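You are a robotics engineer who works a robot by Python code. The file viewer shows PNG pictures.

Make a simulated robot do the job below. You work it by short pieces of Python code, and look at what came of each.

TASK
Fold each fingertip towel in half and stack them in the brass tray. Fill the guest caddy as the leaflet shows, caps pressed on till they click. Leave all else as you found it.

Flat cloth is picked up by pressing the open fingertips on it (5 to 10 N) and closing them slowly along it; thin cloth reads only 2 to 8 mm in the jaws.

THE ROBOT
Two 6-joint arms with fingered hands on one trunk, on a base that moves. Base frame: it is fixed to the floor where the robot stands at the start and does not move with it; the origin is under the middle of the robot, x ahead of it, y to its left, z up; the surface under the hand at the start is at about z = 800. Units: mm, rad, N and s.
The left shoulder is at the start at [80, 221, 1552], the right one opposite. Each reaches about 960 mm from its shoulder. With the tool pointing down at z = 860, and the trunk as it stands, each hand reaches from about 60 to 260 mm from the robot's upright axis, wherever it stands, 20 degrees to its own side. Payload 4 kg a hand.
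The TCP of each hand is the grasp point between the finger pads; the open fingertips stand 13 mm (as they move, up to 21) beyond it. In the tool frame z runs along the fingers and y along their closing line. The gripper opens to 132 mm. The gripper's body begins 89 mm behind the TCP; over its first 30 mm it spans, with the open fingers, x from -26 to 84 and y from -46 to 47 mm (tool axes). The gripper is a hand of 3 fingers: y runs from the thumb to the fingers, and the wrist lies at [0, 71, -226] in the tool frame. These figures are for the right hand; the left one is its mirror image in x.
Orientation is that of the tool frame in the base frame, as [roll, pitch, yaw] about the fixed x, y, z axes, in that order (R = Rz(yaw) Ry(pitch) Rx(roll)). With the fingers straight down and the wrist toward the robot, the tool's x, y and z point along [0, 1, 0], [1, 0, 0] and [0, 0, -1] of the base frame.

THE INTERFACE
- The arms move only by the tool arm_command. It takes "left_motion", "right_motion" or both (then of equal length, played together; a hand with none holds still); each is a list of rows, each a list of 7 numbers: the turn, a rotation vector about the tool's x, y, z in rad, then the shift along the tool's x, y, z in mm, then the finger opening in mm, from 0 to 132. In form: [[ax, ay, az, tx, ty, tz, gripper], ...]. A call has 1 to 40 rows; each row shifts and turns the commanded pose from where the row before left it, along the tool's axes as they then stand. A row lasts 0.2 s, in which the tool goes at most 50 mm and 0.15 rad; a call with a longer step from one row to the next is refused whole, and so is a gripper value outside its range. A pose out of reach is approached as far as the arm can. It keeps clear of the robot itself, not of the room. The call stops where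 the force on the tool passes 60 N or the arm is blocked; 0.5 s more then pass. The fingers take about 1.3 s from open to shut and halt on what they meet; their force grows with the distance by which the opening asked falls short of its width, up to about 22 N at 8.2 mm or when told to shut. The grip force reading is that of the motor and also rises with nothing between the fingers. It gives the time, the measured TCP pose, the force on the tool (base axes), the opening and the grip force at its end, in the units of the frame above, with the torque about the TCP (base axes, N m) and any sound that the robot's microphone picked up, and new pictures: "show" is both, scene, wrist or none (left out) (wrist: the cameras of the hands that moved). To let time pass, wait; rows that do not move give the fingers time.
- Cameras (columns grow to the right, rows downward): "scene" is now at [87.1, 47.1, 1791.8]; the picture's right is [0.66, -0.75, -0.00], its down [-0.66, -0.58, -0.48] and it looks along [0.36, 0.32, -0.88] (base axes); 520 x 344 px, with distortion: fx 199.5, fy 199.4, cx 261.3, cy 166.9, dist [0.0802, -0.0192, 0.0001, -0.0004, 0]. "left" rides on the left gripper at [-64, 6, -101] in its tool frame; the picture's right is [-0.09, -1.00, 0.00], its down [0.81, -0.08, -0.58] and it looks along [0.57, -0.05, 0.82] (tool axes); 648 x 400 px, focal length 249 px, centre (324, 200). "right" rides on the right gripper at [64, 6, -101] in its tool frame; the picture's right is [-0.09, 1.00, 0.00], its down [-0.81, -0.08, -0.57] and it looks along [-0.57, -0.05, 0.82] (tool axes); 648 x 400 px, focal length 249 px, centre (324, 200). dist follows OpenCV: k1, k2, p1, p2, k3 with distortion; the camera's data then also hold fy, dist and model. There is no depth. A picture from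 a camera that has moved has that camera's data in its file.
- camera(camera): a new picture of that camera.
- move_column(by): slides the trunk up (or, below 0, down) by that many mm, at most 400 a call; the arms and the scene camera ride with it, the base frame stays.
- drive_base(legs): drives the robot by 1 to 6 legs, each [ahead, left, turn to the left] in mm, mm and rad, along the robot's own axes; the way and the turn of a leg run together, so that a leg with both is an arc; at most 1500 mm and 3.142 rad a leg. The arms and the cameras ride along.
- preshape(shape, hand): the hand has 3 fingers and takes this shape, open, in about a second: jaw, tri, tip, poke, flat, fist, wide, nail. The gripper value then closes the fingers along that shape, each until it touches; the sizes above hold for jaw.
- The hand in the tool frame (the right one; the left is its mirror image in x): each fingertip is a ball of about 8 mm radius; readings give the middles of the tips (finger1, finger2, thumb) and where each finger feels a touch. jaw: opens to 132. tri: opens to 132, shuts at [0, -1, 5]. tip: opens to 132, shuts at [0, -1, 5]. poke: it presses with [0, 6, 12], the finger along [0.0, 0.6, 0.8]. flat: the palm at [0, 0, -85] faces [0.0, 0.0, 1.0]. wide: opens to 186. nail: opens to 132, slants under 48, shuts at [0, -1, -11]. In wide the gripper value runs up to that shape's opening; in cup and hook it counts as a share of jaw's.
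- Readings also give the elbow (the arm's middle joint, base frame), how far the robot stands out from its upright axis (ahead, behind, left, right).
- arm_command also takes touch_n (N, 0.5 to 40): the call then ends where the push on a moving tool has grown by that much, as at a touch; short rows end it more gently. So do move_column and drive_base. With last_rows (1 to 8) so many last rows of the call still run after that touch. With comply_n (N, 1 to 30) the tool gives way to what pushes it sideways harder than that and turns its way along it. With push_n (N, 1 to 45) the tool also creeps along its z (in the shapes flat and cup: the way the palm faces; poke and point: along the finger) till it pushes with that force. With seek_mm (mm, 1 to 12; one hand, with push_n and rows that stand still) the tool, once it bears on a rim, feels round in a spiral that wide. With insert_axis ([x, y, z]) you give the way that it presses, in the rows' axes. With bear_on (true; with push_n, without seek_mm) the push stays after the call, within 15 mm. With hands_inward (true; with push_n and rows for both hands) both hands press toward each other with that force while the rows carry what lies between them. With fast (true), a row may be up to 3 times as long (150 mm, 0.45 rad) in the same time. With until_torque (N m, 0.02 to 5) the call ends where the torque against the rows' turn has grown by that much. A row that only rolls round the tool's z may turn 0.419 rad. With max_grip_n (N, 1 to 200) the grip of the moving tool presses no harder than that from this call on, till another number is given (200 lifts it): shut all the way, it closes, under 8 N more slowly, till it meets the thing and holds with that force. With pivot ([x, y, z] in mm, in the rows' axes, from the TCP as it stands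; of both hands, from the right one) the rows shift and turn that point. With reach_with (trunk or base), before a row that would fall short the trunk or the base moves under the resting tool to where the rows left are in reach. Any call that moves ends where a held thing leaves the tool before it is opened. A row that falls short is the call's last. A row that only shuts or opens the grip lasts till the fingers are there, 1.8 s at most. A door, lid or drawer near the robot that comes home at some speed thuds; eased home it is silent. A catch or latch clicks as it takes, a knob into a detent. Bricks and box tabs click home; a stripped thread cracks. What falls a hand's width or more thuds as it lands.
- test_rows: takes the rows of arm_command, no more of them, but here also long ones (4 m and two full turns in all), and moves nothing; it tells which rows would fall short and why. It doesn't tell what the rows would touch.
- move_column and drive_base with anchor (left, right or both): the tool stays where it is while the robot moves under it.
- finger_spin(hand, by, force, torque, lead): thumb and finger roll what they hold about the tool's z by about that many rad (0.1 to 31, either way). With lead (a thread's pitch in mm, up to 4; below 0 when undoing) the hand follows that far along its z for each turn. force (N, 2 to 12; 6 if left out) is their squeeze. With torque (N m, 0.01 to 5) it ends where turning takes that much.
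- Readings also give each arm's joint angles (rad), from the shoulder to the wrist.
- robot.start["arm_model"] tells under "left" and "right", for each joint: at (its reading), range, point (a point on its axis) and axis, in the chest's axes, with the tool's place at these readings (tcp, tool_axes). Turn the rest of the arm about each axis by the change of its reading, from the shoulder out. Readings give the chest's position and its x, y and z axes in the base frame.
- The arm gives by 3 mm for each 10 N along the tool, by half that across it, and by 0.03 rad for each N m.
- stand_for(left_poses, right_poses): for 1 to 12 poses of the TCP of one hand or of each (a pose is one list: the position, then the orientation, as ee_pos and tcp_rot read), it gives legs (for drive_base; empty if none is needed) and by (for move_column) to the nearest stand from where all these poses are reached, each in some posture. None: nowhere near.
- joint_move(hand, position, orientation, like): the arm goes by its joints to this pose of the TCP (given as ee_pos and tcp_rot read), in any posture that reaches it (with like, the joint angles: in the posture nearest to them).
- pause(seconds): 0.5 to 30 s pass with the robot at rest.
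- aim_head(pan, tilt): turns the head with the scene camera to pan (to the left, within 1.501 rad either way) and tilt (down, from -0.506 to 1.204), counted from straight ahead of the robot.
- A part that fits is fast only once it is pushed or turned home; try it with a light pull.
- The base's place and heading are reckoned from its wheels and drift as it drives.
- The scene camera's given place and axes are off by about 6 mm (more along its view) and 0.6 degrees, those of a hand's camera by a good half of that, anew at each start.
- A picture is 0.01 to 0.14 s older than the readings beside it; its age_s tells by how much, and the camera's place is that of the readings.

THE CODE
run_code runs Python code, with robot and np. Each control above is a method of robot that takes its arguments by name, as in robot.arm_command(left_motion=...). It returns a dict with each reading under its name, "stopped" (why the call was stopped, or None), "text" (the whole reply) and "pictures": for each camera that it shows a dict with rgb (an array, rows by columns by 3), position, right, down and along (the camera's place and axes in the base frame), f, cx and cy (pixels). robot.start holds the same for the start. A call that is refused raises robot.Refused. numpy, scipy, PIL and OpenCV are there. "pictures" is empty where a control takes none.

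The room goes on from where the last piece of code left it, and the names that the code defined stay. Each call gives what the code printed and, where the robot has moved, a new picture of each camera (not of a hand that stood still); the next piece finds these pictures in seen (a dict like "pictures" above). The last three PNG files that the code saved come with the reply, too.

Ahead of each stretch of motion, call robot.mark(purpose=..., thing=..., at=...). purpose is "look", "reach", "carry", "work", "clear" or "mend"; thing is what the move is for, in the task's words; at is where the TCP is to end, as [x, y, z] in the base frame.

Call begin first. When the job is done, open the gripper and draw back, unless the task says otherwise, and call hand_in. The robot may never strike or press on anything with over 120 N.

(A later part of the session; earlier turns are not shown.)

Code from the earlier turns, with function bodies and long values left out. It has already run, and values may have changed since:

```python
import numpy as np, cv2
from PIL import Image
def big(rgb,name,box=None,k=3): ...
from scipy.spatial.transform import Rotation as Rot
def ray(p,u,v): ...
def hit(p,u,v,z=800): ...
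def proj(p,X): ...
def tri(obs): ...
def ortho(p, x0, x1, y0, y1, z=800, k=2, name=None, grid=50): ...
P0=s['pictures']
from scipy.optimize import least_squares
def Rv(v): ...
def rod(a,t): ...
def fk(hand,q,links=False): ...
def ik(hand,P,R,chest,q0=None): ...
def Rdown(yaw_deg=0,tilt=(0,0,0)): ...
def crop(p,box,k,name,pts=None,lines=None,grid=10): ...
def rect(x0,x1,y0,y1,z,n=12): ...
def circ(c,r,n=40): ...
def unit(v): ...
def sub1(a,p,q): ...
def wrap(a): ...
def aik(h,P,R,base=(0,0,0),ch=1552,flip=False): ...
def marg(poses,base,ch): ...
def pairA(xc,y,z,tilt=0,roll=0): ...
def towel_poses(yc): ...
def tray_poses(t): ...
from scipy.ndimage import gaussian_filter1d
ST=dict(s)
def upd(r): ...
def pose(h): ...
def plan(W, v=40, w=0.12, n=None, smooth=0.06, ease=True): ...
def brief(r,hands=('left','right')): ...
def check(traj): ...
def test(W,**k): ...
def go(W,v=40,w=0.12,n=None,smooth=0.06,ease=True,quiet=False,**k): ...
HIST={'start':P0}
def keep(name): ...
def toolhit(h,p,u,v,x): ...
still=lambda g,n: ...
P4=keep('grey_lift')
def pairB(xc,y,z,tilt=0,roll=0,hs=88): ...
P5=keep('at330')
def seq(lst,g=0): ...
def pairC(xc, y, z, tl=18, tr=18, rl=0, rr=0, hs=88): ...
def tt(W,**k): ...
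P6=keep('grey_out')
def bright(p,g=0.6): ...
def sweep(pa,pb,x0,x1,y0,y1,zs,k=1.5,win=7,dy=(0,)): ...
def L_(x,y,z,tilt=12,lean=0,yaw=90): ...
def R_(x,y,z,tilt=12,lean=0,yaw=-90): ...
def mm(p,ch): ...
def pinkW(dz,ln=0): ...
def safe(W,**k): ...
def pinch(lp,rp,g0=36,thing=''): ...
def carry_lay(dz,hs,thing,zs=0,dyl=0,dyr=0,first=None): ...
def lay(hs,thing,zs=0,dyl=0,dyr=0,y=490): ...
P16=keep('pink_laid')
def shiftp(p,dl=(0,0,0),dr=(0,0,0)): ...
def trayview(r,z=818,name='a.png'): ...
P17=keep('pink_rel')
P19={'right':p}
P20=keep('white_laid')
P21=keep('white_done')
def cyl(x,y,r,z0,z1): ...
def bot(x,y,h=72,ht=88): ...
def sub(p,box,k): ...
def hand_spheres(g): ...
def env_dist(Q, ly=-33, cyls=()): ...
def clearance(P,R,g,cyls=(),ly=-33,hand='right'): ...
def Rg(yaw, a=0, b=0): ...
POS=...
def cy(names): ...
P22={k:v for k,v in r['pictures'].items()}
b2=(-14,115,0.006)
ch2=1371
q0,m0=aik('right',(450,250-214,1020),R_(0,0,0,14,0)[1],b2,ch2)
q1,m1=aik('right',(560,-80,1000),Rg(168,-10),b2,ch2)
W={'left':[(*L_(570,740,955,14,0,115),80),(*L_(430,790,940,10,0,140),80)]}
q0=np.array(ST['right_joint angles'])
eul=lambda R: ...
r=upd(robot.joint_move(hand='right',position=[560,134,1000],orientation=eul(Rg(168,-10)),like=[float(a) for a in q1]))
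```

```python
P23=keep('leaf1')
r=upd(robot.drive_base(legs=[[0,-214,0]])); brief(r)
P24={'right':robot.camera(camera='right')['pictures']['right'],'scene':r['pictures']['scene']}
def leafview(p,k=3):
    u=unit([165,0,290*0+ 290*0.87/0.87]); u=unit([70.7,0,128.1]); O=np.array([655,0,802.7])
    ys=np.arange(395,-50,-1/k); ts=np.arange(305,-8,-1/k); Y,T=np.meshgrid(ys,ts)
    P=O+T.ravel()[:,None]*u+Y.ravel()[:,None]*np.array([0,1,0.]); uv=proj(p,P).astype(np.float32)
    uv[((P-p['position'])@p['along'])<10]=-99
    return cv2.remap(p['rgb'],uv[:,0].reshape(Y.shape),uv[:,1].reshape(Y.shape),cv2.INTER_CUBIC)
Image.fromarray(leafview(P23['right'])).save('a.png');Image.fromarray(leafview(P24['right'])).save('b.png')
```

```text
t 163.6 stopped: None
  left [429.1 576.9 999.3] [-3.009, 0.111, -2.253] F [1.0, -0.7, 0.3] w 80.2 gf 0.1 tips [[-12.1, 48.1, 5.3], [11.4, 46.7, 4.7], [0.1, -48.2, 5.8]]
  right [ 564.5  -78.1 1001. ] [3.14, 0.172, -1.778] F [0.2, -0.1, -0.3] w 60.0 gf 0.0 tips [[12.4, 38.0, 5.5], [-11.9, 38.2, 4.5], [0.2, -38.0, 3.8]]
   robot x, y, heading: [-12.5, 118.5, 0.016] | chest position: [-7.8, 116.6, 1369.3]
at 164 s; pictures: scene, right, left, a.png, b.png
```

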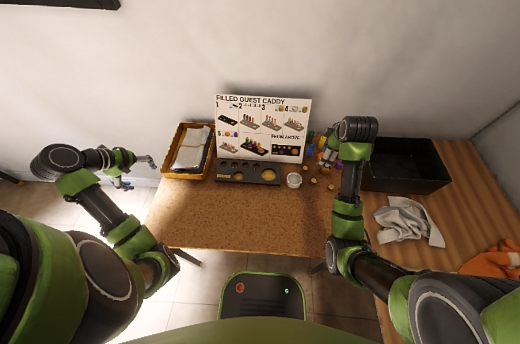

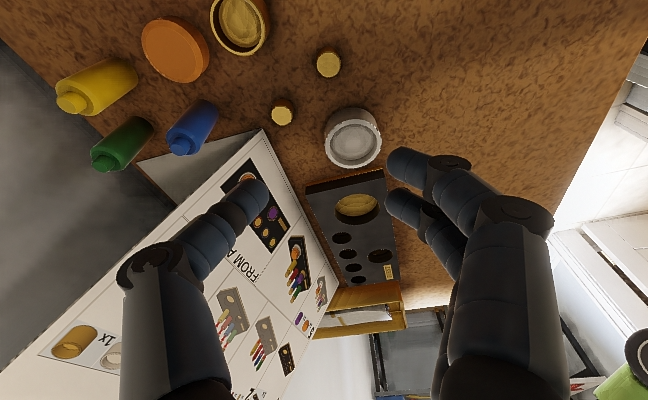

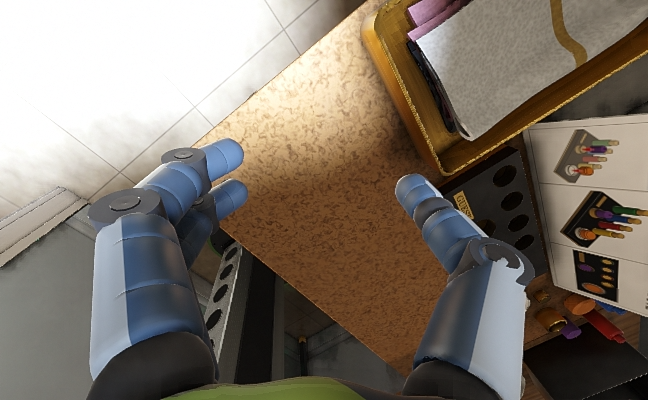

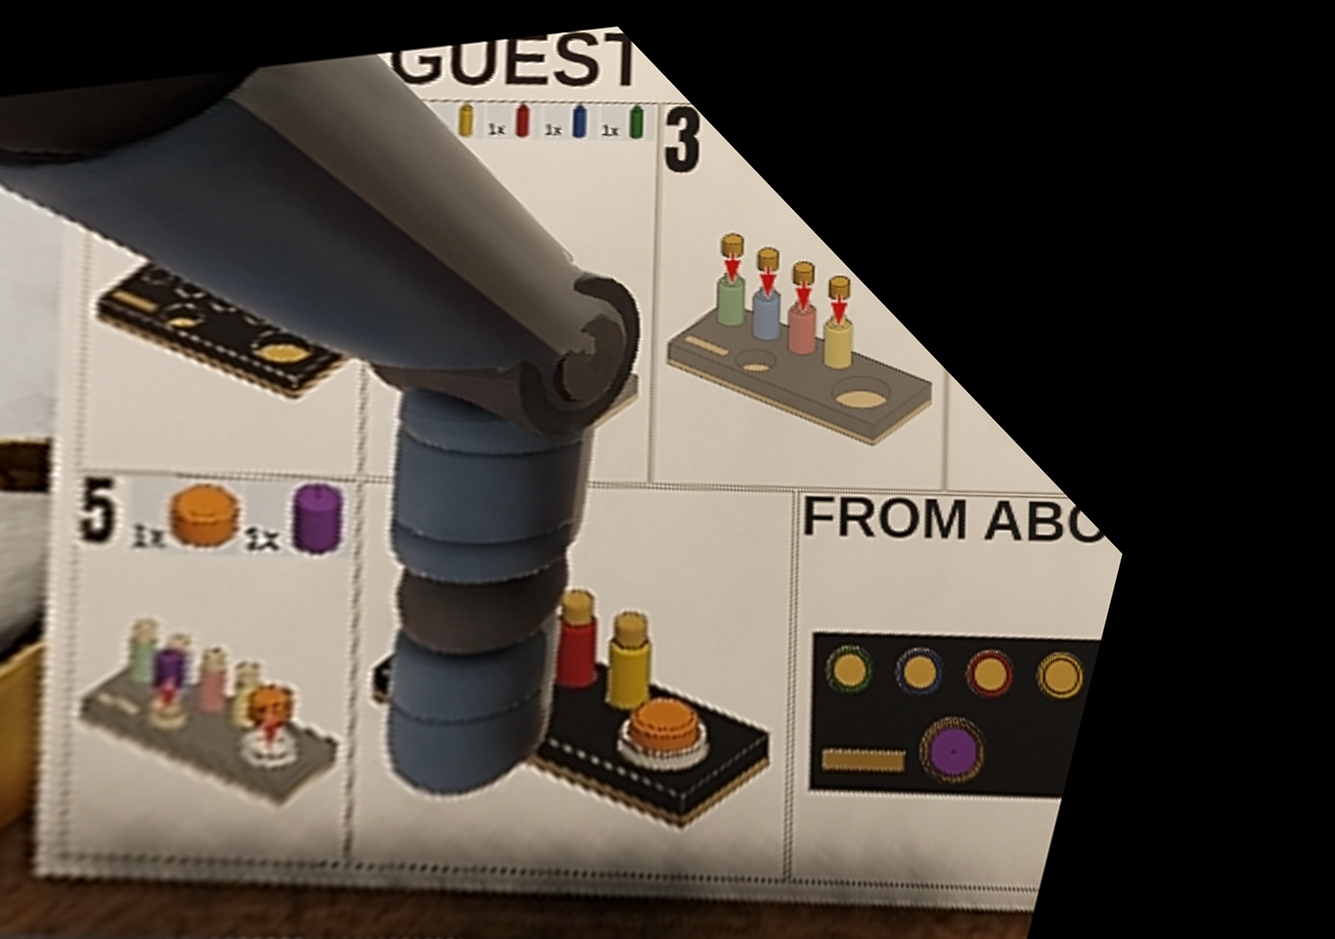

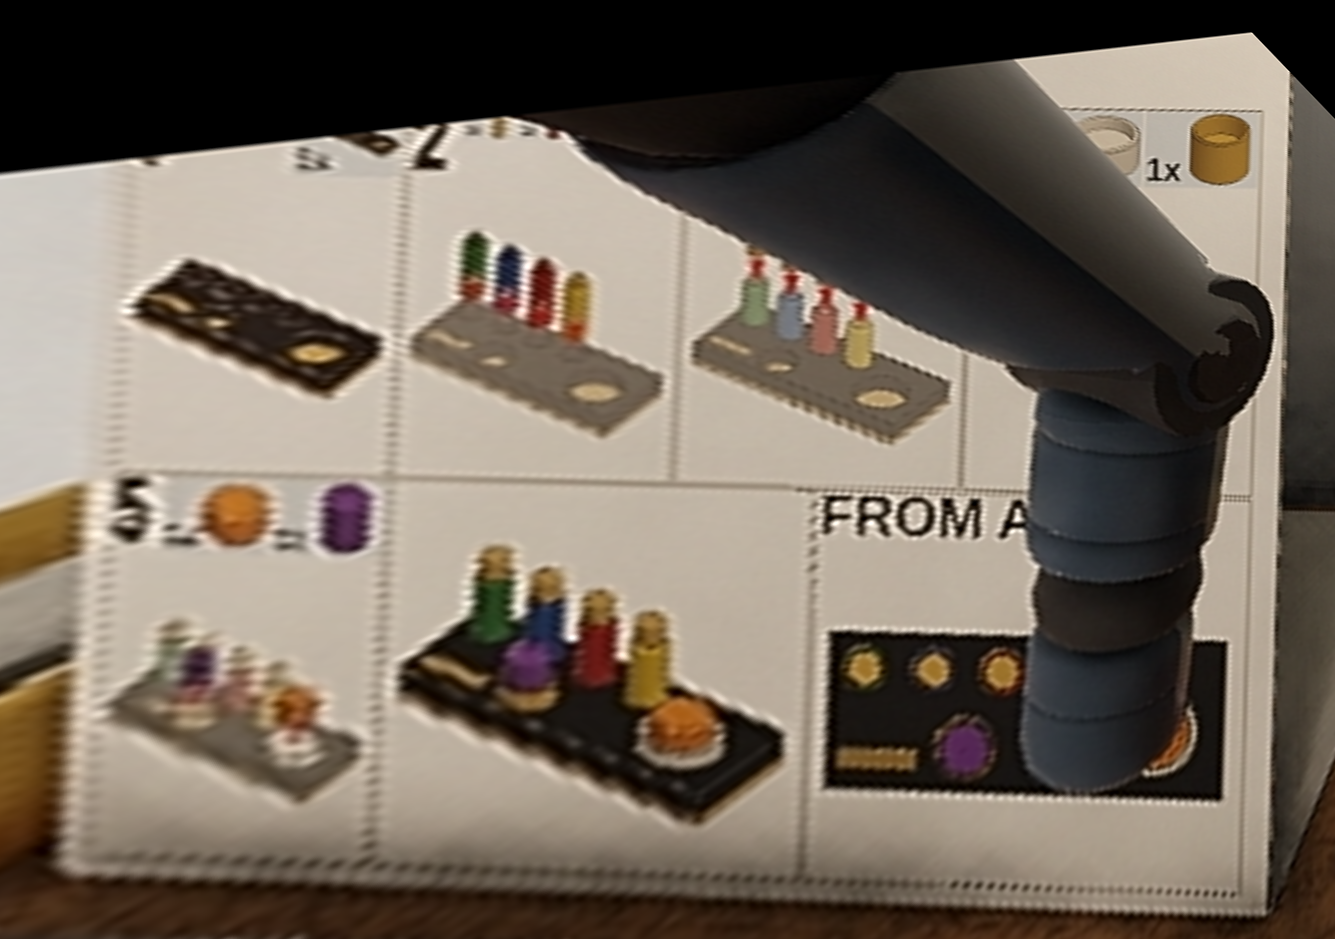

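```python
P24k=keep('stand3')
def camR(p): return np.stack([p['right'],p['down'],p['along']],1).astype(float)
def orthoR(M):
    U,_,V=np.linalg.svd(M); return U@V
# nominal camera in tool frame
Ts=[]
for k,v in HIST.items():
    if 'ST' in v and k in('grey_above','grey_lift','at330','grey_out','grey_laid','grey_up','grey_done','pink_laid','white_laid','white_done','leaf1'):
        st=v['ST'];P=np.array(st['right_ee_pos']);R=Rot.from_euler('xyz',st['right_tcp_rot']).as_matrix();p=v['right']
        Ts.append(np.r_[R.T@(p['position']-P),Rot.from_matrix(R.T@orthoR(camR(p))).as_rotvec()])
Ts=np.array(Ts); np.set_printoptions(precision=3); print(Ts)
```

```text
[[  64.39     4.764 -102.013   -0.465   -0.505    1.609]
 [  63.963    6.088 -101.641   -0.463   -0.508    1.604]
 [  67.575    5.455 -101.832   -0.466   -0.507    1.607]
 [  64.088    5.611  -99.655   -0.462   -0.51     1.605]
 [  63.767    4.849 -101.486   -0.465   -0.508    1.606]
 [  65.887    5.316 -100.173   -0.464   -0.507    1.604]
 [  63.62     4.435 -100.301   -0.464   -0.506    1.604]
 [  64.478    7.075 -100.969   -0.462   -0.507    1.609]
 [  64.643    5.489 -100.051   -0.463   -0.511    1.606]
 [  65.452    3.908 -101.307   -0.462   -0.507    1.606]
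 [  64.066    5.367  -99.627   -0.461   -0.508    1.607]]
at 164 s; pictures: none, as the robot has not moved
```

```python
VIEWS=[('P0',P0['right'],0),('P4',P4['right'],0),('P5',P5['right'],1),('P16',P16['right'],1),('P17',P17['right'],1),('P19',P19['right'],1),('P20',P20['right'],1),('P21',P21['right'],1),('P22',P22['right'],1),('P23',P23['right'],1),('P24',P24['right'],2)]
def tablemask(im):
    f=cv2.GaussianBlur(im,(0,0),1.5).astype(np.float32)+1; r_,g_,b_=f[...,0],f[...,1],f[...,2]
    return ((g_/r_>0.5)&(g_/r_<0.86)&(b_/r_>0.2)&(b_/r_<0.66)&(r_>45)&(r_<245))
X0,X1,Y0,Y1=245,845,-235,605
def prep(p,off=(0,0)):
    im=ortho(p,X0,X1,Y0,Y1,z=800.5,k=1,grid=0)
    m=tablemask(im)
    xs=np.arange(X1,X0,-1.);ys=np.arange(Y1,Y0,-1.);Y,X=np.meshgrid(ys,xs)
    d=np.sqrt((X-p['position'][0])**2+(Y-p['position'][1])**2+(800-p['position'][2])**2); c=(p['position'][2]-800)/d
    m&=(c>0.55)
    m&=~((X>500)&(Y>40))&~((X>640)&(Y>-50))
    m=cv2.erode(m.astype(np.uint8),np.ones((5,5)))>0
    g=np.log(cv2.cvtColor(im,cv2.COLOR_RGB2GRAY).astype(np.float32)+4); g=cv2.GaussianBlur(g,(0,0),0.9)-cv2.GaussianBlur(g,(0,0),4)
    return g,m
PRE={}
def matches(i,j,hw=14,sr=14,step=22):
    for a in (i,j):
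        if VIEWS[a][0] not in PRE: PRE[VIEWS[a][0]]=prep(VIEWS[a][1])
    (A,ma),(B,mb)=PRE[VIEWS[i][0]],PRE[VIEWS[j][0]]; out=[]
    for r_ in range(hw+sr,A.shape[0]-hw-sr,step):
        for c in range(hw+sr,A.shape[1]-hw-sr,step):
            if not ma[r_-hw:r_+hw+1,c-hw:c+hw+1].all() or not mb[r_-hw:r_+hw+1,c-hw:c+hw+1].all(): continue
            M=cv2.matchTemplate(B[r_-hw-sr:r_+hw+sr+1,c-hw-sr:c+hw+sr+1],A[r_-hw:r_+hw+1,c-hw:c+hw+1],cv2.TM_CCOEFF_NORMED)
            u,v=np.unravel_index(M.argmax(),M.shape)
            if M[u,v]<0.7 or u in(0,2*sr) or v in(0,2*sr): continue
            du=(M[u-1,v]-M[u+1,v])/(2*(M[u-1,v]-2*M[u,v]+M[u+1,v]));dv=(M[u,v-1]-M[u,v+1])/(2*(M[u,v-1]-2*M[u,v]+M[u,v+1]))
            Pa=[X1-r_,Y1-c,800.5];Pb=[X1-(r_+u-sr+du),Y1-(c+v-sr+dv),800.5]
            out.append(np.r_[proj(VIEWS[i][1],Pa)[0],proj(VIEWS[j][1],Pb)[0],np.subtract(Pb,Pa)[:2]])
    return np.array(out)
MT={}
def allmatches():
    for i in range(len(VIEWS)):
        for j in range(i+1,len(VIEWS)):
            if (i,j) not in MT:
                MT[i,j]=matches(i,j)
                if len(MT[i,j])>3: print(VIEWS[i][0],VIEWS[j][0],len(MT[i,j]),np.median(MT[i,j][:,4:],0).round(1),MT[i,j][:,4:].std(0).round(1))
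allmatches()
```

```text
P0 P24 4 [ 0.8 10.2] [0.1 0.1]
P4 P5 16 [1.2 6. ] [0.1 0.3]
P4 P24 21 [8.2 9.8] [0.4 0.2]
P5 P24 13 [6.8 3.6] [0.2 0.2]
P16 P17 11 [-2.5 -0.1] [0.1 0.1]
P16 P19 11 [-3.1  0.8] [0.  0.1]
P16 P20 10 [-2.2  0.7] [0.1 0.1]
P16 P21 11 [-1.8  0.7] [0.1 0.1]
P16 P22 11 [-2.6 -1.3] [0.3 0.1]
P17 P19 53 [-0.6  1.1] [0.  0.2]
P17 P20 12 [0.2 0.9] [0.2 0.1]
P17 P21 54 [0.8 0.9] [0.1 0. ]
P17 P22 43 [ 0.7 -1.1] [0.6 0.2]
P19 P20 12 [ 0.8 -0.1] [0.2 0. ]
P19 P21 54 [ 1.4 -0.2] [0.1 0.2]
P19 P22 45 [ 1.5 -2.1] [0.6 0.4]
P20 P21 12 [0.5 0.1] [0.3 0.1]
P20 P22 12 [-0.3 -2. ] [0.5 0.2]
P21 P22 51 [-0.2 -1.9] [0.5 0.4]
P21 P23 5 [5.6 2.1] [0.1 0.3]
P22 P23 15 [6.2 3.2] [0.2 0.7]
at 164 s; pictures: none, as the robot has not moved
```

```python
from scipy.ndimage import map_coordinates
CT=np.array([64.3,5.5,-100.8]); CR=Rv(Ts[:,3:].mean(0))
def toolcam(d=np.zeros(6),h='right'):
    Rc=CR@Rv(d[3:]); return dict(position=CT+CR@d[:3],right=Rc[:,0],down=Rc[:,1],along=Rc[:,2],f=248.8,cx=324.,cy=200.)
def tipfit(p,tip,show=None):
    # find outline of the ball end near its predicted place; returns edge pixels
    c0=toolcam(); uv=proj(c0,tip)[0]; d=np.linalg.norm(np.array(tip)-CT); rp=8*248.8/d
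    sg=np.sign(tip[1]); back=proj(c0,np.array(tip)+[0,sg*6,-14])[0]-uv; a0=np.arctan2(-back[1],-back[0])
    im=p['rgb'].astype(np.float32); F=(im[...,2]+3)/(im[...,0]+im[...,2]+6)
    for it in range(3):
        pts=[]
        for a in a0+np.radians(np.arange(-75,76,6)):
            rr=np.arange(rp*0.35,rp*1.75,0.25); xs=uv[0]+rr*np.cos(a); ys=uv[1]+rr*np.sin(a)
            f=map_coordinates(F,[ys,xs],order=1); g=np.gradient(gaussian_filter1d(f,3)); k=g.argmin()
            if f[:4].mean()-f[-4:].mean()>0.1: pts.append([xs[k],ys[k]])
        pts=np.array(pts)
        if len(pts)<12: return None
        s_=least_squares(lambda x:np.hypot(*(pts-x).T)-rp,uv,loss='soft_l1',f_scale=0.7); uv=s_.x
    return pts,uv,proj(c0,tip)[0],rp
TP=[]
for nm in ('grey_lift','grey_mend0','grey_done','pink_rel','white_done','leaf1','stand3'):
    v=HIST[nm]
    for k,tip in enumerate(v['ST']['right_fingertips']):
        o=tipfit(v['right'],tip)
        if o is not None:
            res=np.hypot(*(o[0]-o[1]).T)-o[3]; print(nm,k,tip,len(o[0]),(o[1]-o[2]).round(1),res.std().round(2))
            if res.std()<0.9 and len(o[0])>18: TP.append((np.array(tip),o[0]))
v=HIST['leaf1']; im=crop(v['right'],(200,130,450,250),6,None,grid=20)
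for tip in v['ST']['right_fingertips']:
    o=tipfit(v['right'],tip); c0=toolcam(); uv=proj(c0,tip)[0]
    cv2.circle(im,tuple(int(a) for a in (uv-[200,130]+.5)*6),int(6*8*248.8/np.linalg.norm(np.array(tip)-CT)),(0,255,0),1)
    if o:
        for q in o[0]: cv2.circle(im,tuple(int(a) for a in (q-[200,130]+.5)*6),2,(255,0,0),-1)
Image.fromarray(im).save('a.png')
```

```text
grey_mend0 0 [12.5, 38.1, 4.7] 26 [-2.3  8.1] 0.51
grey_mend0 1 [-11.8, 38.5, 5.0] 20 [-1.5  5. ] 0.76
grey_mend0 2 [0.2, -38.0, 4.2] 17 [4.9 2. ] 2.0
grey_done 0 [12.5, 38.1, 4.7] 26 [-1.1  7.8] 0.53
grey_done 1 [-11.8, 38.5, 5.0] 20 [-0.6  4.8] 0.42
grey_done 2 [0.2, -38.0, 4.2] 26 [3.  3.8] 0.45
pink_rel 0 [11.2, 42.6, 4.8] 20 [-2.   6.8] 0.65
pink_rel 1 [-12.4, 42.5, 5.0] 21 [-3.   4.2] 0.21
pink_rel 2 [0.5, -43.7, 3.7] 26 [6.4 2.9] 0.74
white_done 1 [-12.7, 47.8, 5.3] 21 [-3.3  3.7] 0.25
white_done 2 [0.3, -48.4, 3.8] 21 [6.6 2.8] 0.68
leaf1 0 [12.4, 38.0, 5.5] 17 [-2.9 10.2] 0.63
stand3 0 [12.4, 38.0, 5.5] 21 [-2.2 10.8] 0.48
at 164 s; pictures: a.png
```

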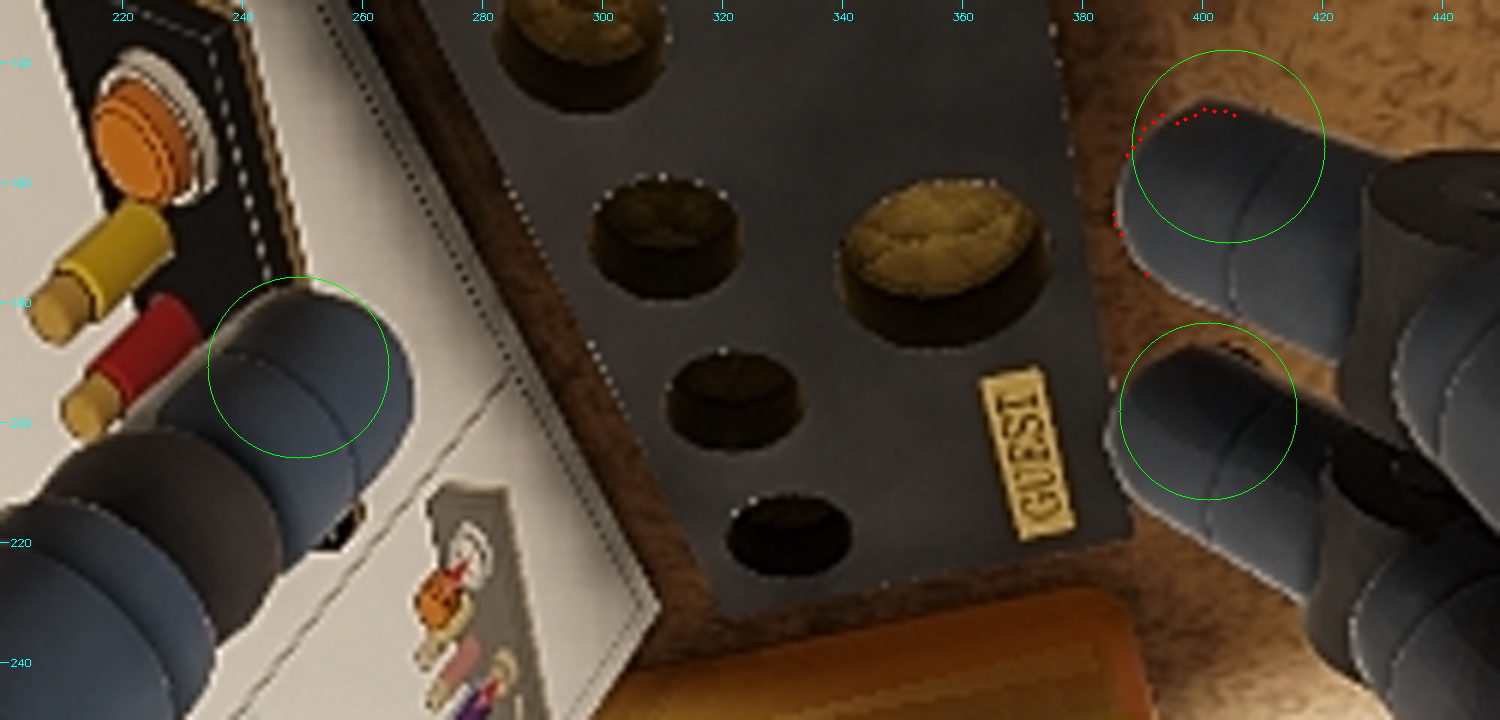

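```python
def corr(p,d,e=None,st=None):
    Rc=orthoR(camR(p)); pos=np.array(p['position'],float)+Rc@d[:3]; Rc=Rc@Rv(d[3:])
    if e is not None: pos=pos+e[:3]; Rc=Rv(e[3:])@Rc
    if st is not None:
        Rz=Rv([0,0,st[2]]); pos=Rz@(pos-[550,100,0])+[550+st[0],100+st[1],0]; Rc=Rz@Rc
    q=dict(p); q.update(position=pos,right=Rc[:,0],down=Rc[:,1],along=Rc[:,2]); return q
def hits(p,uv,z):
    d=p['along']+((uv[:,0:1]-p['cx'])*p['right']+(uv[:,1:2]-p['cy'])*p['down'])/p['f']
    return p['position']+d*((z-p['position'][2])/d[:,2:3])
def BA(wt=1.0):
    n=len(VIEWS)
    def f(x):
        d=x[:6]; zt=x[6]; st=[x[7:10],x[10:13],np.zeros(3)]; E=x[13:].reshape(n,6)
        C=[corr(v[1],d,E[i],st[v[2]]) for i,v in enumerate(VIEWS)]
        res=[d[:3]/3.5,d[3:]/0.006,[(zt-800.3)/1.0],x[7:9]/15,x[10:12]/15,[x[9]/0.01,x[12]/0.01],(E[:,:3]/0.9).ravel(),(E[:,3:]/0.002).ravel()]
        for (i,j),M in MT.items():
            if len(M)<3: continue
            e=(hits(C[i],M[:,:2],zt)-hits(C[j],M[:,2:4],zt))[:,:2].ravel()/0.3/max(1,np.sqrt(len(M)/12)); res.append(np.sign(e)*np.sqrt(2*(np.sqrt(1+e*e)-1)))
        c=toolcam(d)
        for tip,pts in TP:
            D=c['along']+((pts[:,0:1]-324)*c['right']+(pts[:,1:2]-200)*c['down'])/248.8; D/=np.linalg.norm(D,axis=1)[:,None]
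            res.append(wt*(np.linalg.norm(np.cross(D,tip-c['position']),axis=1)-8)/0.6/np.sqrt(len(pts)/2))
        return np.concatenate(res)
    s_=least_squares(f,np.zeros(13+6*n)+np.r_[np.zeros(6),800.3,np.zeros(6+6*n)],x_scale='jac')
    cov=np.linalg.inv(s_.jac.T@s_.jac); x=s_.x
    print('d',x[:6],'sd',np.sqrt(np.diag(cov))[:7],'zt',x[6],'stands',x[7:13],'cost',s_.cost)
    # effect at the TCP
    o,dd=ray(toolcam(x[:6]),*proj(toolcam(),[0,0,5])[0]); print('nominal TCP pixel now hits',o+dd*(5-o[2])/dd[2])
    return x
xa=BA(0.0); xb=BA(1.0); print(xb[13:].reshape(-1,6))
```

```text
d [-1.304 -1.062 -3.504  0.007  0.003 -0.007] sd [0.791 0.777 1.192 0.001 0.002 0.002 0.943] zt 800.042520553225 stands [ 1.99   2.159  0.001 -0.949 -1.229 -0.001] cost 13.238442524859133
nominal TCP pixel now hits [ 2.559 -0.771  5.   ]
d [-1.402 -1.403 -4.588  0.006  0.003 -0.008] sd [0.268 0.249 0.615 0.001 0.001 0.002 0.651] zt 800.4052048272183 stands [ 1.363  0.836  0.001 -2.36  -1.941 -0.001] cost 26.051865251320283
nominal TCP pixel now hits [ 3.029 -0.778  5.   ]
[[-0.156 -0.196 -0.047 -0.     0.     0.   ]
 [ 0.161  0.199  0.017 -0.    -0.     0.   ]
 [-0.008 -0.007 -0.574  0.001 -0.    -0.   ]
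 [-0.75   0.229 -0.052  0.    -0.001 -0.   ]
 [ 0.263  0.359 -0.058  0.001 -0.001 -0.001]
 [ 0.371 -0.407 -0.769 -0.001 -0.001  0.001]
 [ 0.038 -0.093 -0.754 -0.    -0.002 -0.   ]
 [-0.299 -0.235 -0.08  -0.001  0.    -0.001]
 [-0.122  0.174  0.794  0.001 -0.    -0.001]
 [ 0.498 -0.027  0.616  0.002 -0.     0.001]
 [ 0.004  0.004  0.822  0.002  0.    -0.   ]]
at 164 s; pictures: none, as the robot has not moved
```

```python
np.set_printoptions(precision=1)
DC=xb[:6].copy()
fix=lambda p:corr(p,DC)
def arcpts(p,x,y,r,z,part='all',n=40,lim=90):
    a0=np.arctan2(p['position'][1]-y,p['position'][0]-x)
    if part=='all': t=np.linspace(0,2*np.pi,n,endpoint=False)
    elif part=='near': t=a0+np.radians(np.linspace(-lim,lim,n//2))*0.9
    else: t=a0+np.pi+np.radians(np.linspace(-lim,lim,n//2))*0.9
    P=np.stack([x+r*np.cos(t),y+r*np.sin(t),z+0*t],1); T=np.stack([-np.sin(t),np.cos(t),0*t],1); return P,T
def sidepts(p,x,y,r,z0,z1,n=10):
    D=np.hypot(p['position'][1]-y,p['position'][0]-x)
    if D<r*1.15: return np.zeros((0,3)),np.zeros((0,3))
    a0=np.arctan2(p['position'][1]-y,p['position'][0]-x); da=np.arccos(r/D); P=[]
    for a in (a0-da,a0+da): P+=[[x+r*np.cos(a),y+r*np.sin(a),z] for z in np.linspace(z0,z1,n)]
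    return np.array(P),np.tile([0,0,1.],(len(P),1))
def cat(*L): return np.vstack([l[0] for l in L]),np.vstack([l[1] for l in L])
def fingermask(p,tips=None):
    return None
def edgefit(views,model,x0,sig=None,rng=(5,3,2,1.5),show=None,k=6,thr=6,quiet=False):
    x=np.array(x0,float); sig=np.array(sig if sig is not None else [1e3]*len(x),float)
    ims=[cv2.GaussianBlur((255*(p['rgb']/255.)**0.7).astype(np.float32),(0,0),0.6) for p in views]
    for R_ in rng:
        obs=[]
        for p,im in zip(views,ims):
            P,T=model(p,x); uv=proj(p,P); tv=proj(p,P+0.5*T)-uv; tv/=np.linalg.norm(tv,axis=1)[:,None]+1e-9; nv=np.stack([-tv[:,1],tv[:,0]],1)
            ss=np.arange(-R_-1,R_+1.01,0.25); Q=uv[:,None]+ss[None,:,None]*nv[:,None]
            V=np.stack([map_coordinates(im[...,c],[Q[...,1],Q[...,0]],order=1,mode='nearest') for c in range(3)],-1)
            g=np.linalg.norm(V[:,4:]-V[:,:-4],axis=2); s2=ss[2:-2]; kk=(g*np.exp(-0.5*(s2/(1.5*R_))**2)).argmax(1)
            ok=(g[np.arange(len(g)),kk]>thr)&(kk>0)&(kk<len(s2)-1)&(uv[:,0]>2)&(uv[:,0]<645)&(uv[:,1]>2)&(uv[:,1]<397)
            obs.append((uv+s2[kk][:,None]*nv,nv,ok))
        def f(y):
            res=[(y-x0)/sig]
            for p,(e,nv,ok) in zip(views,obs): res.append((((proj(p,model(p,y)[0])-e)*nv).sum(1))[ok]/0.5)
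            return np.concatenate(res)
        s_=least_squares(f,x,loss='cauchy',f_scale=1.0); x=s_.x
    res=np.abs(s_.fun[len(x):])*0.5
    if not quiet: print('fit',x.round(1),'n',len(res),'inl',round(float((res<0.7).mean()),2),'med',np.median(res).round(2))
    if show is not None:
        for p,(e,nv,ok) in zip(views,obs):
            uv=proj(p,model(p,x)[0]); c=np.clip((uv.min(0)+uv.max(0))/2,[0,0],[648,400]); hw=int(max(30,(uv.max(0)-uv.min(0)).max()/2+10)); hw=min(hw,190)
            x0_,y0_=int(np.clip(c[0]-hw,0,648-2*hw)),int(np.clip(c[1]-hw,0,400-2*hw)); kk=480/(2*hw)
            im=cv2.resize((255*(p['rgb'][y0_:y0_+2*hw,x0_:x0_+2*hw]/255.)**0.65).astype(np.uint8),(480,480),interpolation=cv2.INTER_CUBIC)
            for q in uv: cv2.circle(im,tuple(int(a*8) for a in (q-[x0_,y0_]+.5)*kk-.5),10,(0,255,255),-1,cv2.LINE_AA,3)
            show.append(im)
    return x
def sheet(L,name='a.png',nc=3):
    L=list(L)+[np.zeros_like(L[0])]*((-len(L))%nc if len(L)>nc else 0)
    Image.fromarray(np.vstack([np.hstack(L[i:i+nc]) for i in range(0,len(L),nc)])).save(name)
ZT=800.3
def m_bottle(p,v):
    x,y,r,hb,rn,ht=v
    return cat(arcpts(p,x,y,r,ZT+0.5,'near'),sidepts(p,x,y,r,ZT+4,ZT+hb-3),arcpts(p,x,y,rn,ZT+ht,'far'),arcpts(p,x,y,r,ZT+hb,'near'))
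pv=fix(P24['right'])
for n,uv in dict(yellow=(70,104),green=(101,164),blue=(182,146)).items(): print(n,hit(pv,*uv,884))
crop(bright(pv,0.6),(40,0,300,185),5.5,'a.png',grid=20,lines=[l for n in('blue','green','yellow') for l in bot(*hit(pv,*dict(yellow=(70,104),green=(101,164),blue=(182,146))[n],884)[:2],69,84)]);
```

```text
yellow [ 764.  -134.1  884. ]
green [793.1 -79.5 884. ]
blue [703.2 -73.3 884. ]
at 164 s; pictures: a.png
```

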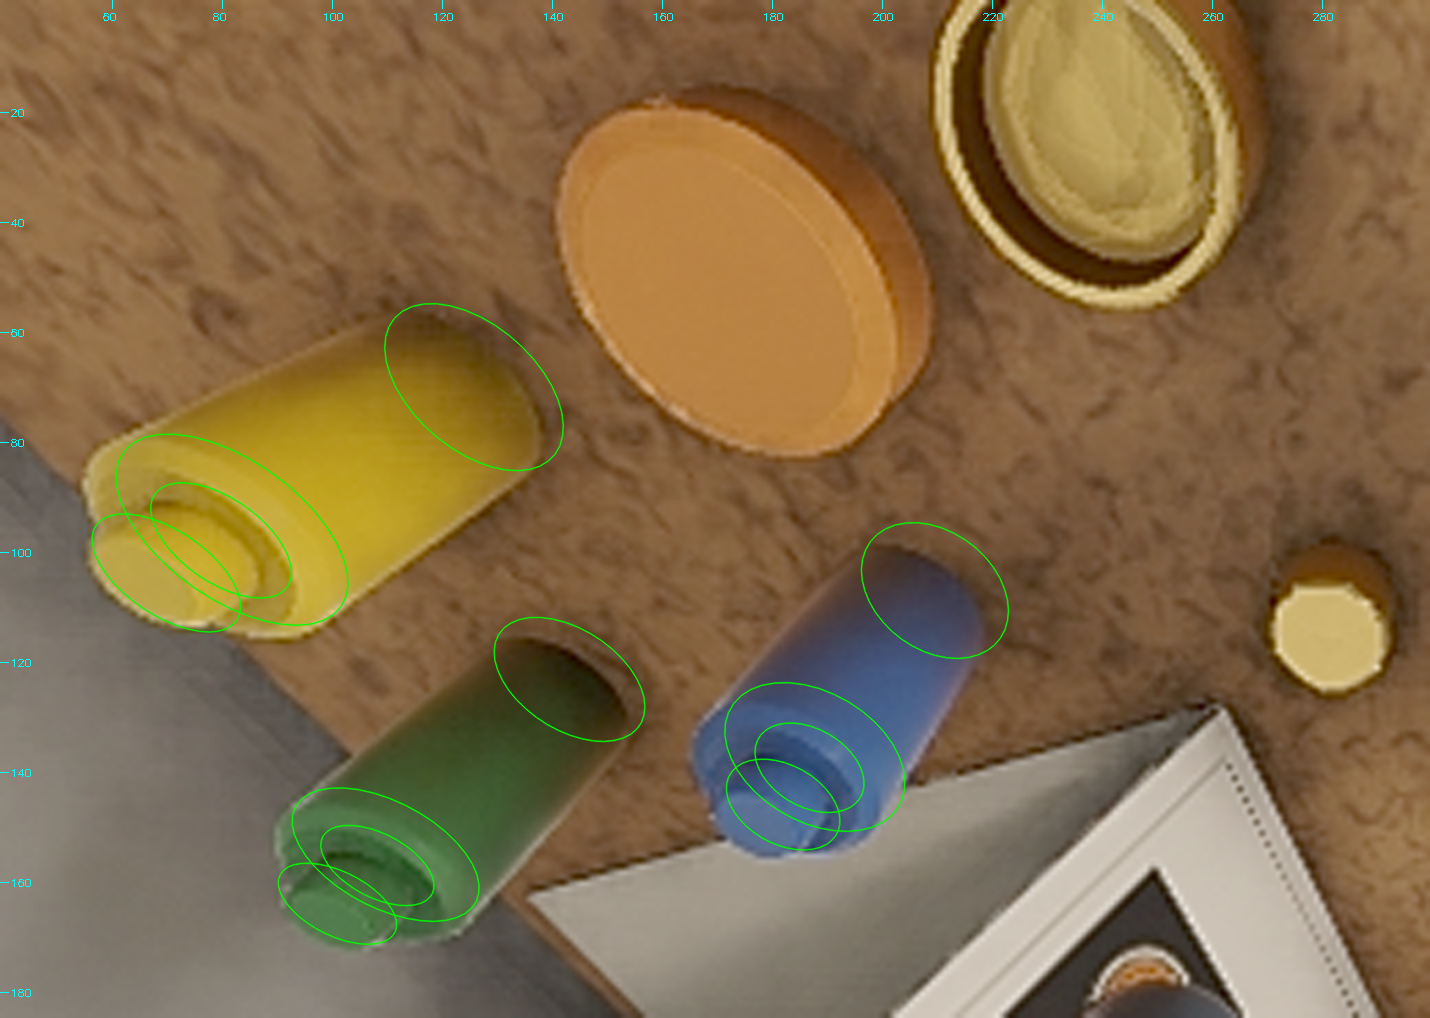

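```python
def m_bottle(p,v):
    x,y,r,ht,rt=v
    return cat(arcpts(p,x,y,r-0.5,ZT+0.3,'near',30,70),sidepts(p,x,y,r,ZT+5,ZT+62,12),arcpts(p,x,y,rt,ZT+ht,'all',20))
def m_cyl(p,v):
    x,y,r,h=v
    return cat(arcpts(p,x,y,r,ZT+0.3,'near',24,70),sidepts(p,x,y,r,ZT+2,ZT+h-2,3),arcpts(p,x,y,r,ZT+h,'all',36))
def m_ring(p,v):
    x,y,r,h,ri=v
    return cat(arcpts(p,x,y,r,ZT+0.3,'near',24,70),sidepts(p,x,y,r,ZT+2,ZT+h-2,3),arcpts(p,x,y,r,ZT+h,'all',40),arcpts(p,x,y,ri,ZT+h,'all',40))
p0=corr(P0['right'],DC,xb[13:19],xb[7:10]); sh=[]
FIT={}
for n,xy in dict(yellow=(769,-133),green=(798,-77),blue=(707,-70)).items():
    FIT[n]=edgefit([pv],m_bottle,[*xy,15,82,7],[20,20,1,5,1],show=sh)
FIT['c1']=edgefit([pv,p0],m_cyl,[621,-47,11.5,16],show=sh)
FIT['dish']=edgefit([pv,p0],m_ring,[551,8,34,28,28],show=sh)
FIT['cup']=edgefit([pv,p0],m_ring,[618,-138,22,32,19],show=sh)
sheet(sh)
```

```text
fit [ 769.7 -133.9   15.9   82.     6.9] n 58 inl 0.76 med 0.21
fit [798.6 -77.2  14.6  82.8   6.7] n 59 inl 0.93 med 0.23
fit [710.4 -70.7  15.2  83.2   6.9] n 55 inl 0.85 med 0.23
fit [621.8 -45.9  11.8  16.5] n 105 inl 0.77 med 0.31
fit [550.4   8.6  34.2  30.   28.7] n 183 inl 0.9 med 0.25
fit [ 619.6 -138.3   19.7   35.6   19.7] n 162 inl 0.91 med 0.22
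at 164 s; pictures: a.png
```

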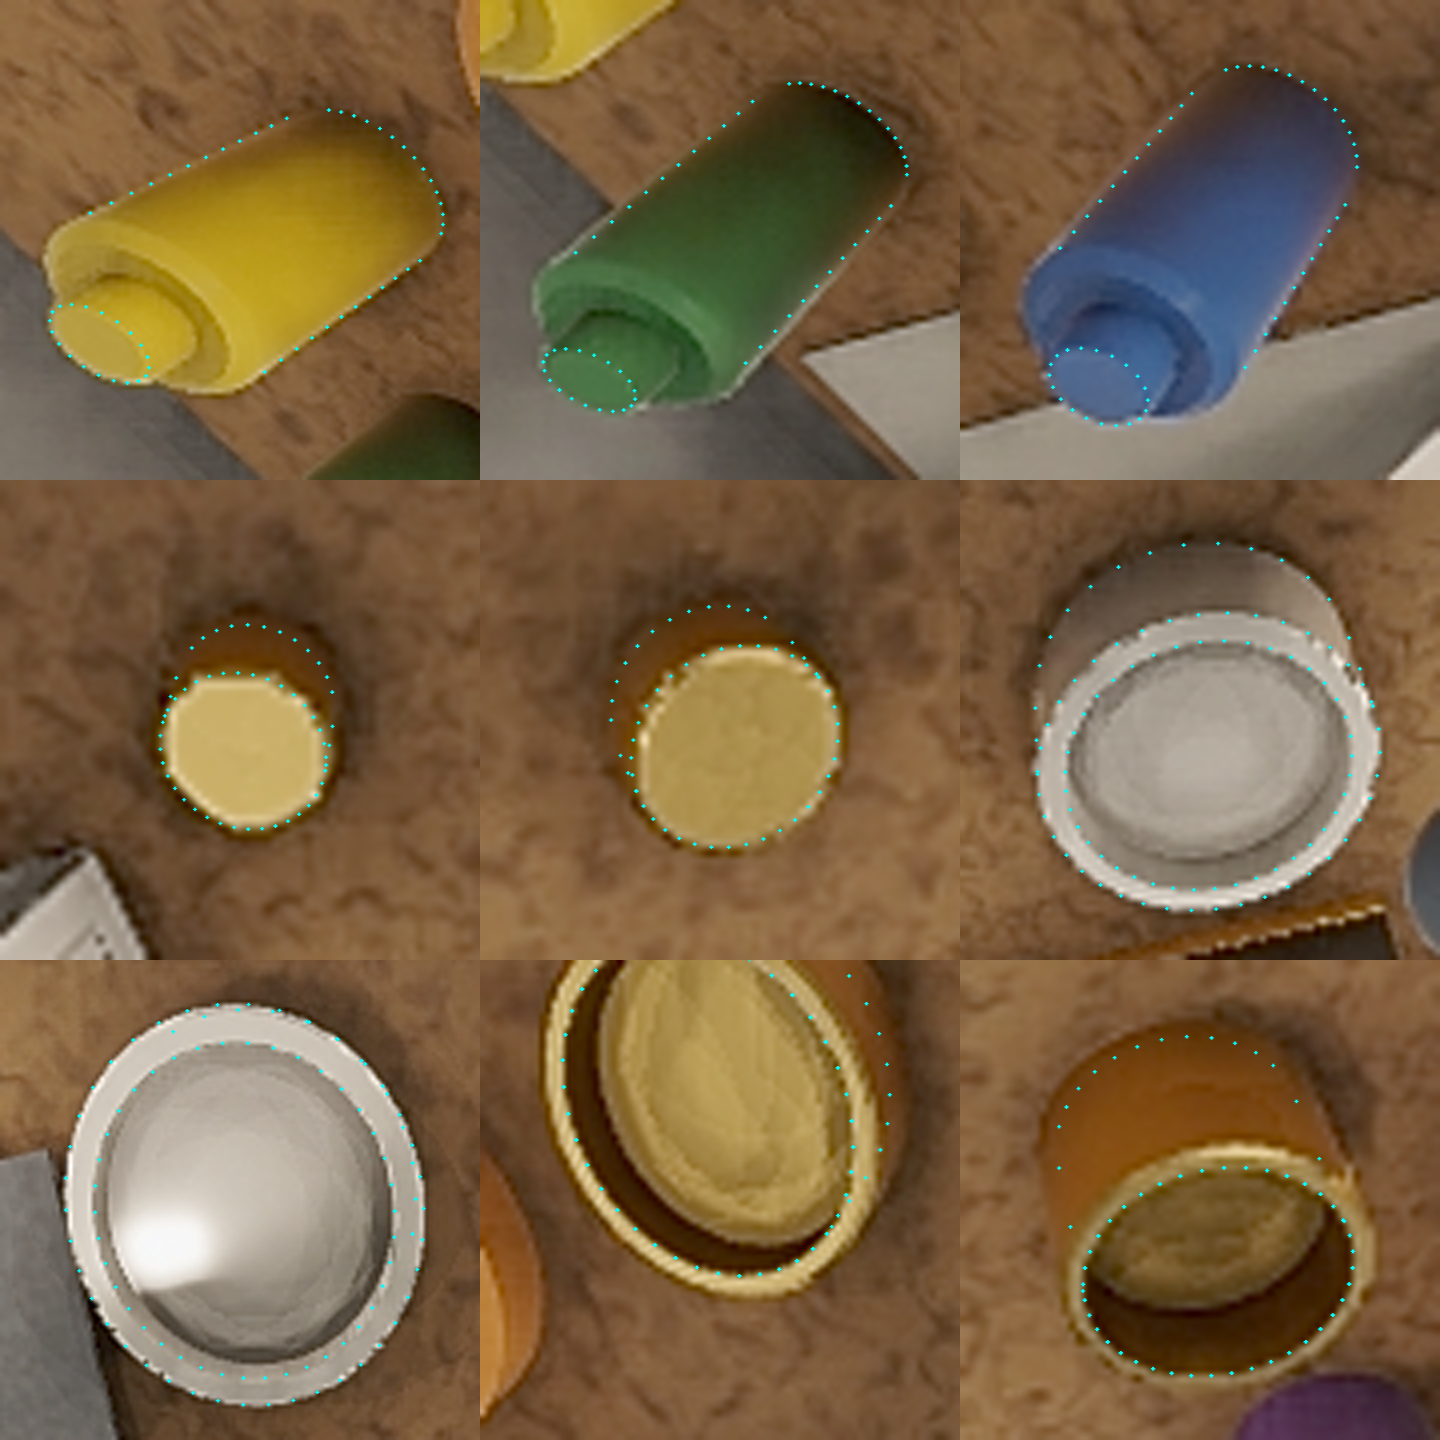

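```python
for uv in [(20,60),(150,73),(290,84)]: print('skirting foot',hit(P22['left'],*uv,0))
print('corner',hit(pv,261.5,127.5,802),'back of stand',hit(pv,136,162,802))
# leaflet right edge: intersect the two viewing planes
def plane(p,a,b):
    o,d1=ray(p,*a);_,d2=ray(p,*b);n=unit(np.cross(d1,d2));return n,n@o
crop(bright(pv,0.8),(0,110,300,400),4,'a.png',grid=20)
n1,c1=plane(p0,(419,107.5),(647,164.5)); n2,c2=plane(pv,(261.5,127.5),(2,368))
for z in (802,900,960,1020,1050): print(np.linalg.solve(np.array([n1,n2,[0,0,1]]),[c1,c2,z]))
```

```text
skirting foot [ 857.2 1613.1    0. ]
skirting foot [ 852.8 1188.8    0. ]
skirting foot [858.2 676.7   0. ]
corner [655.7 -32.5 802. ] back of stand [845.  -36.2 802. ]
[654.1 -33.3 802. ]
[710.7 -34.1 900. ]
[745.3 -34.6 960. ]
[ 780.   -35.1 1020. ]
[ 797.3  -35.3 1050. ]
at 164 s; pictures: a.png
```

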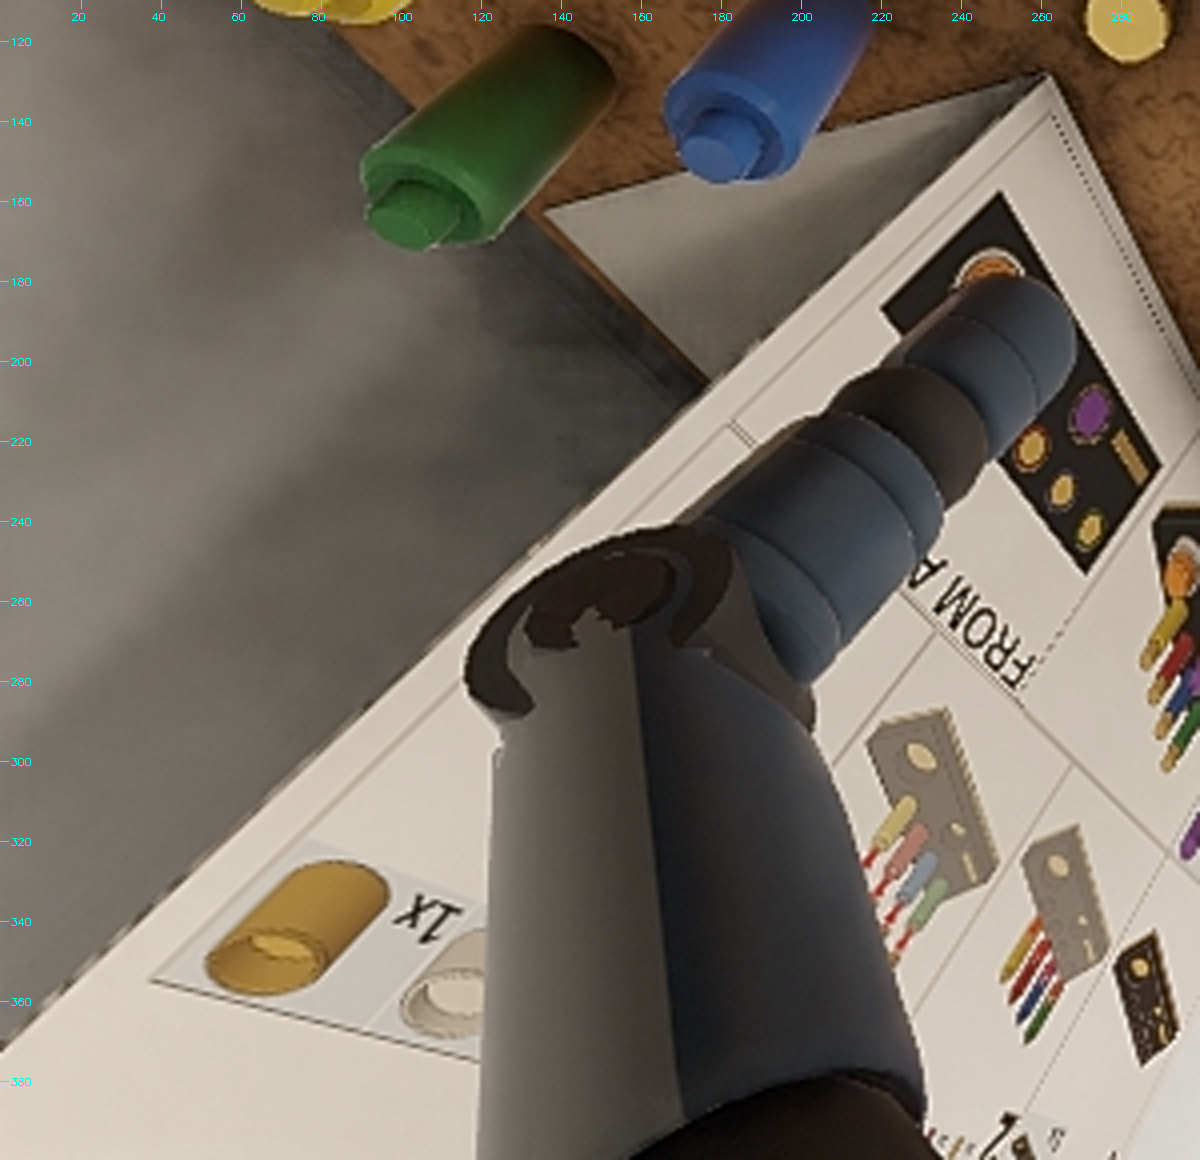

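```python
a=crop(bright(P21['right'],0.8),(0,20,230,100),6,None,grid=20);b_=crop(bright(P22['left'],0.8),(80,30,310,110),6,None,grid=20)
c_=crop(bright(P6['right'],0.8),(70,30,300,110),6,None,grid=20)
Image.fromarray(np.vstack([a,b_,c_])).save('a.png')
```

```text
at 164 s; pictures: a.png
```

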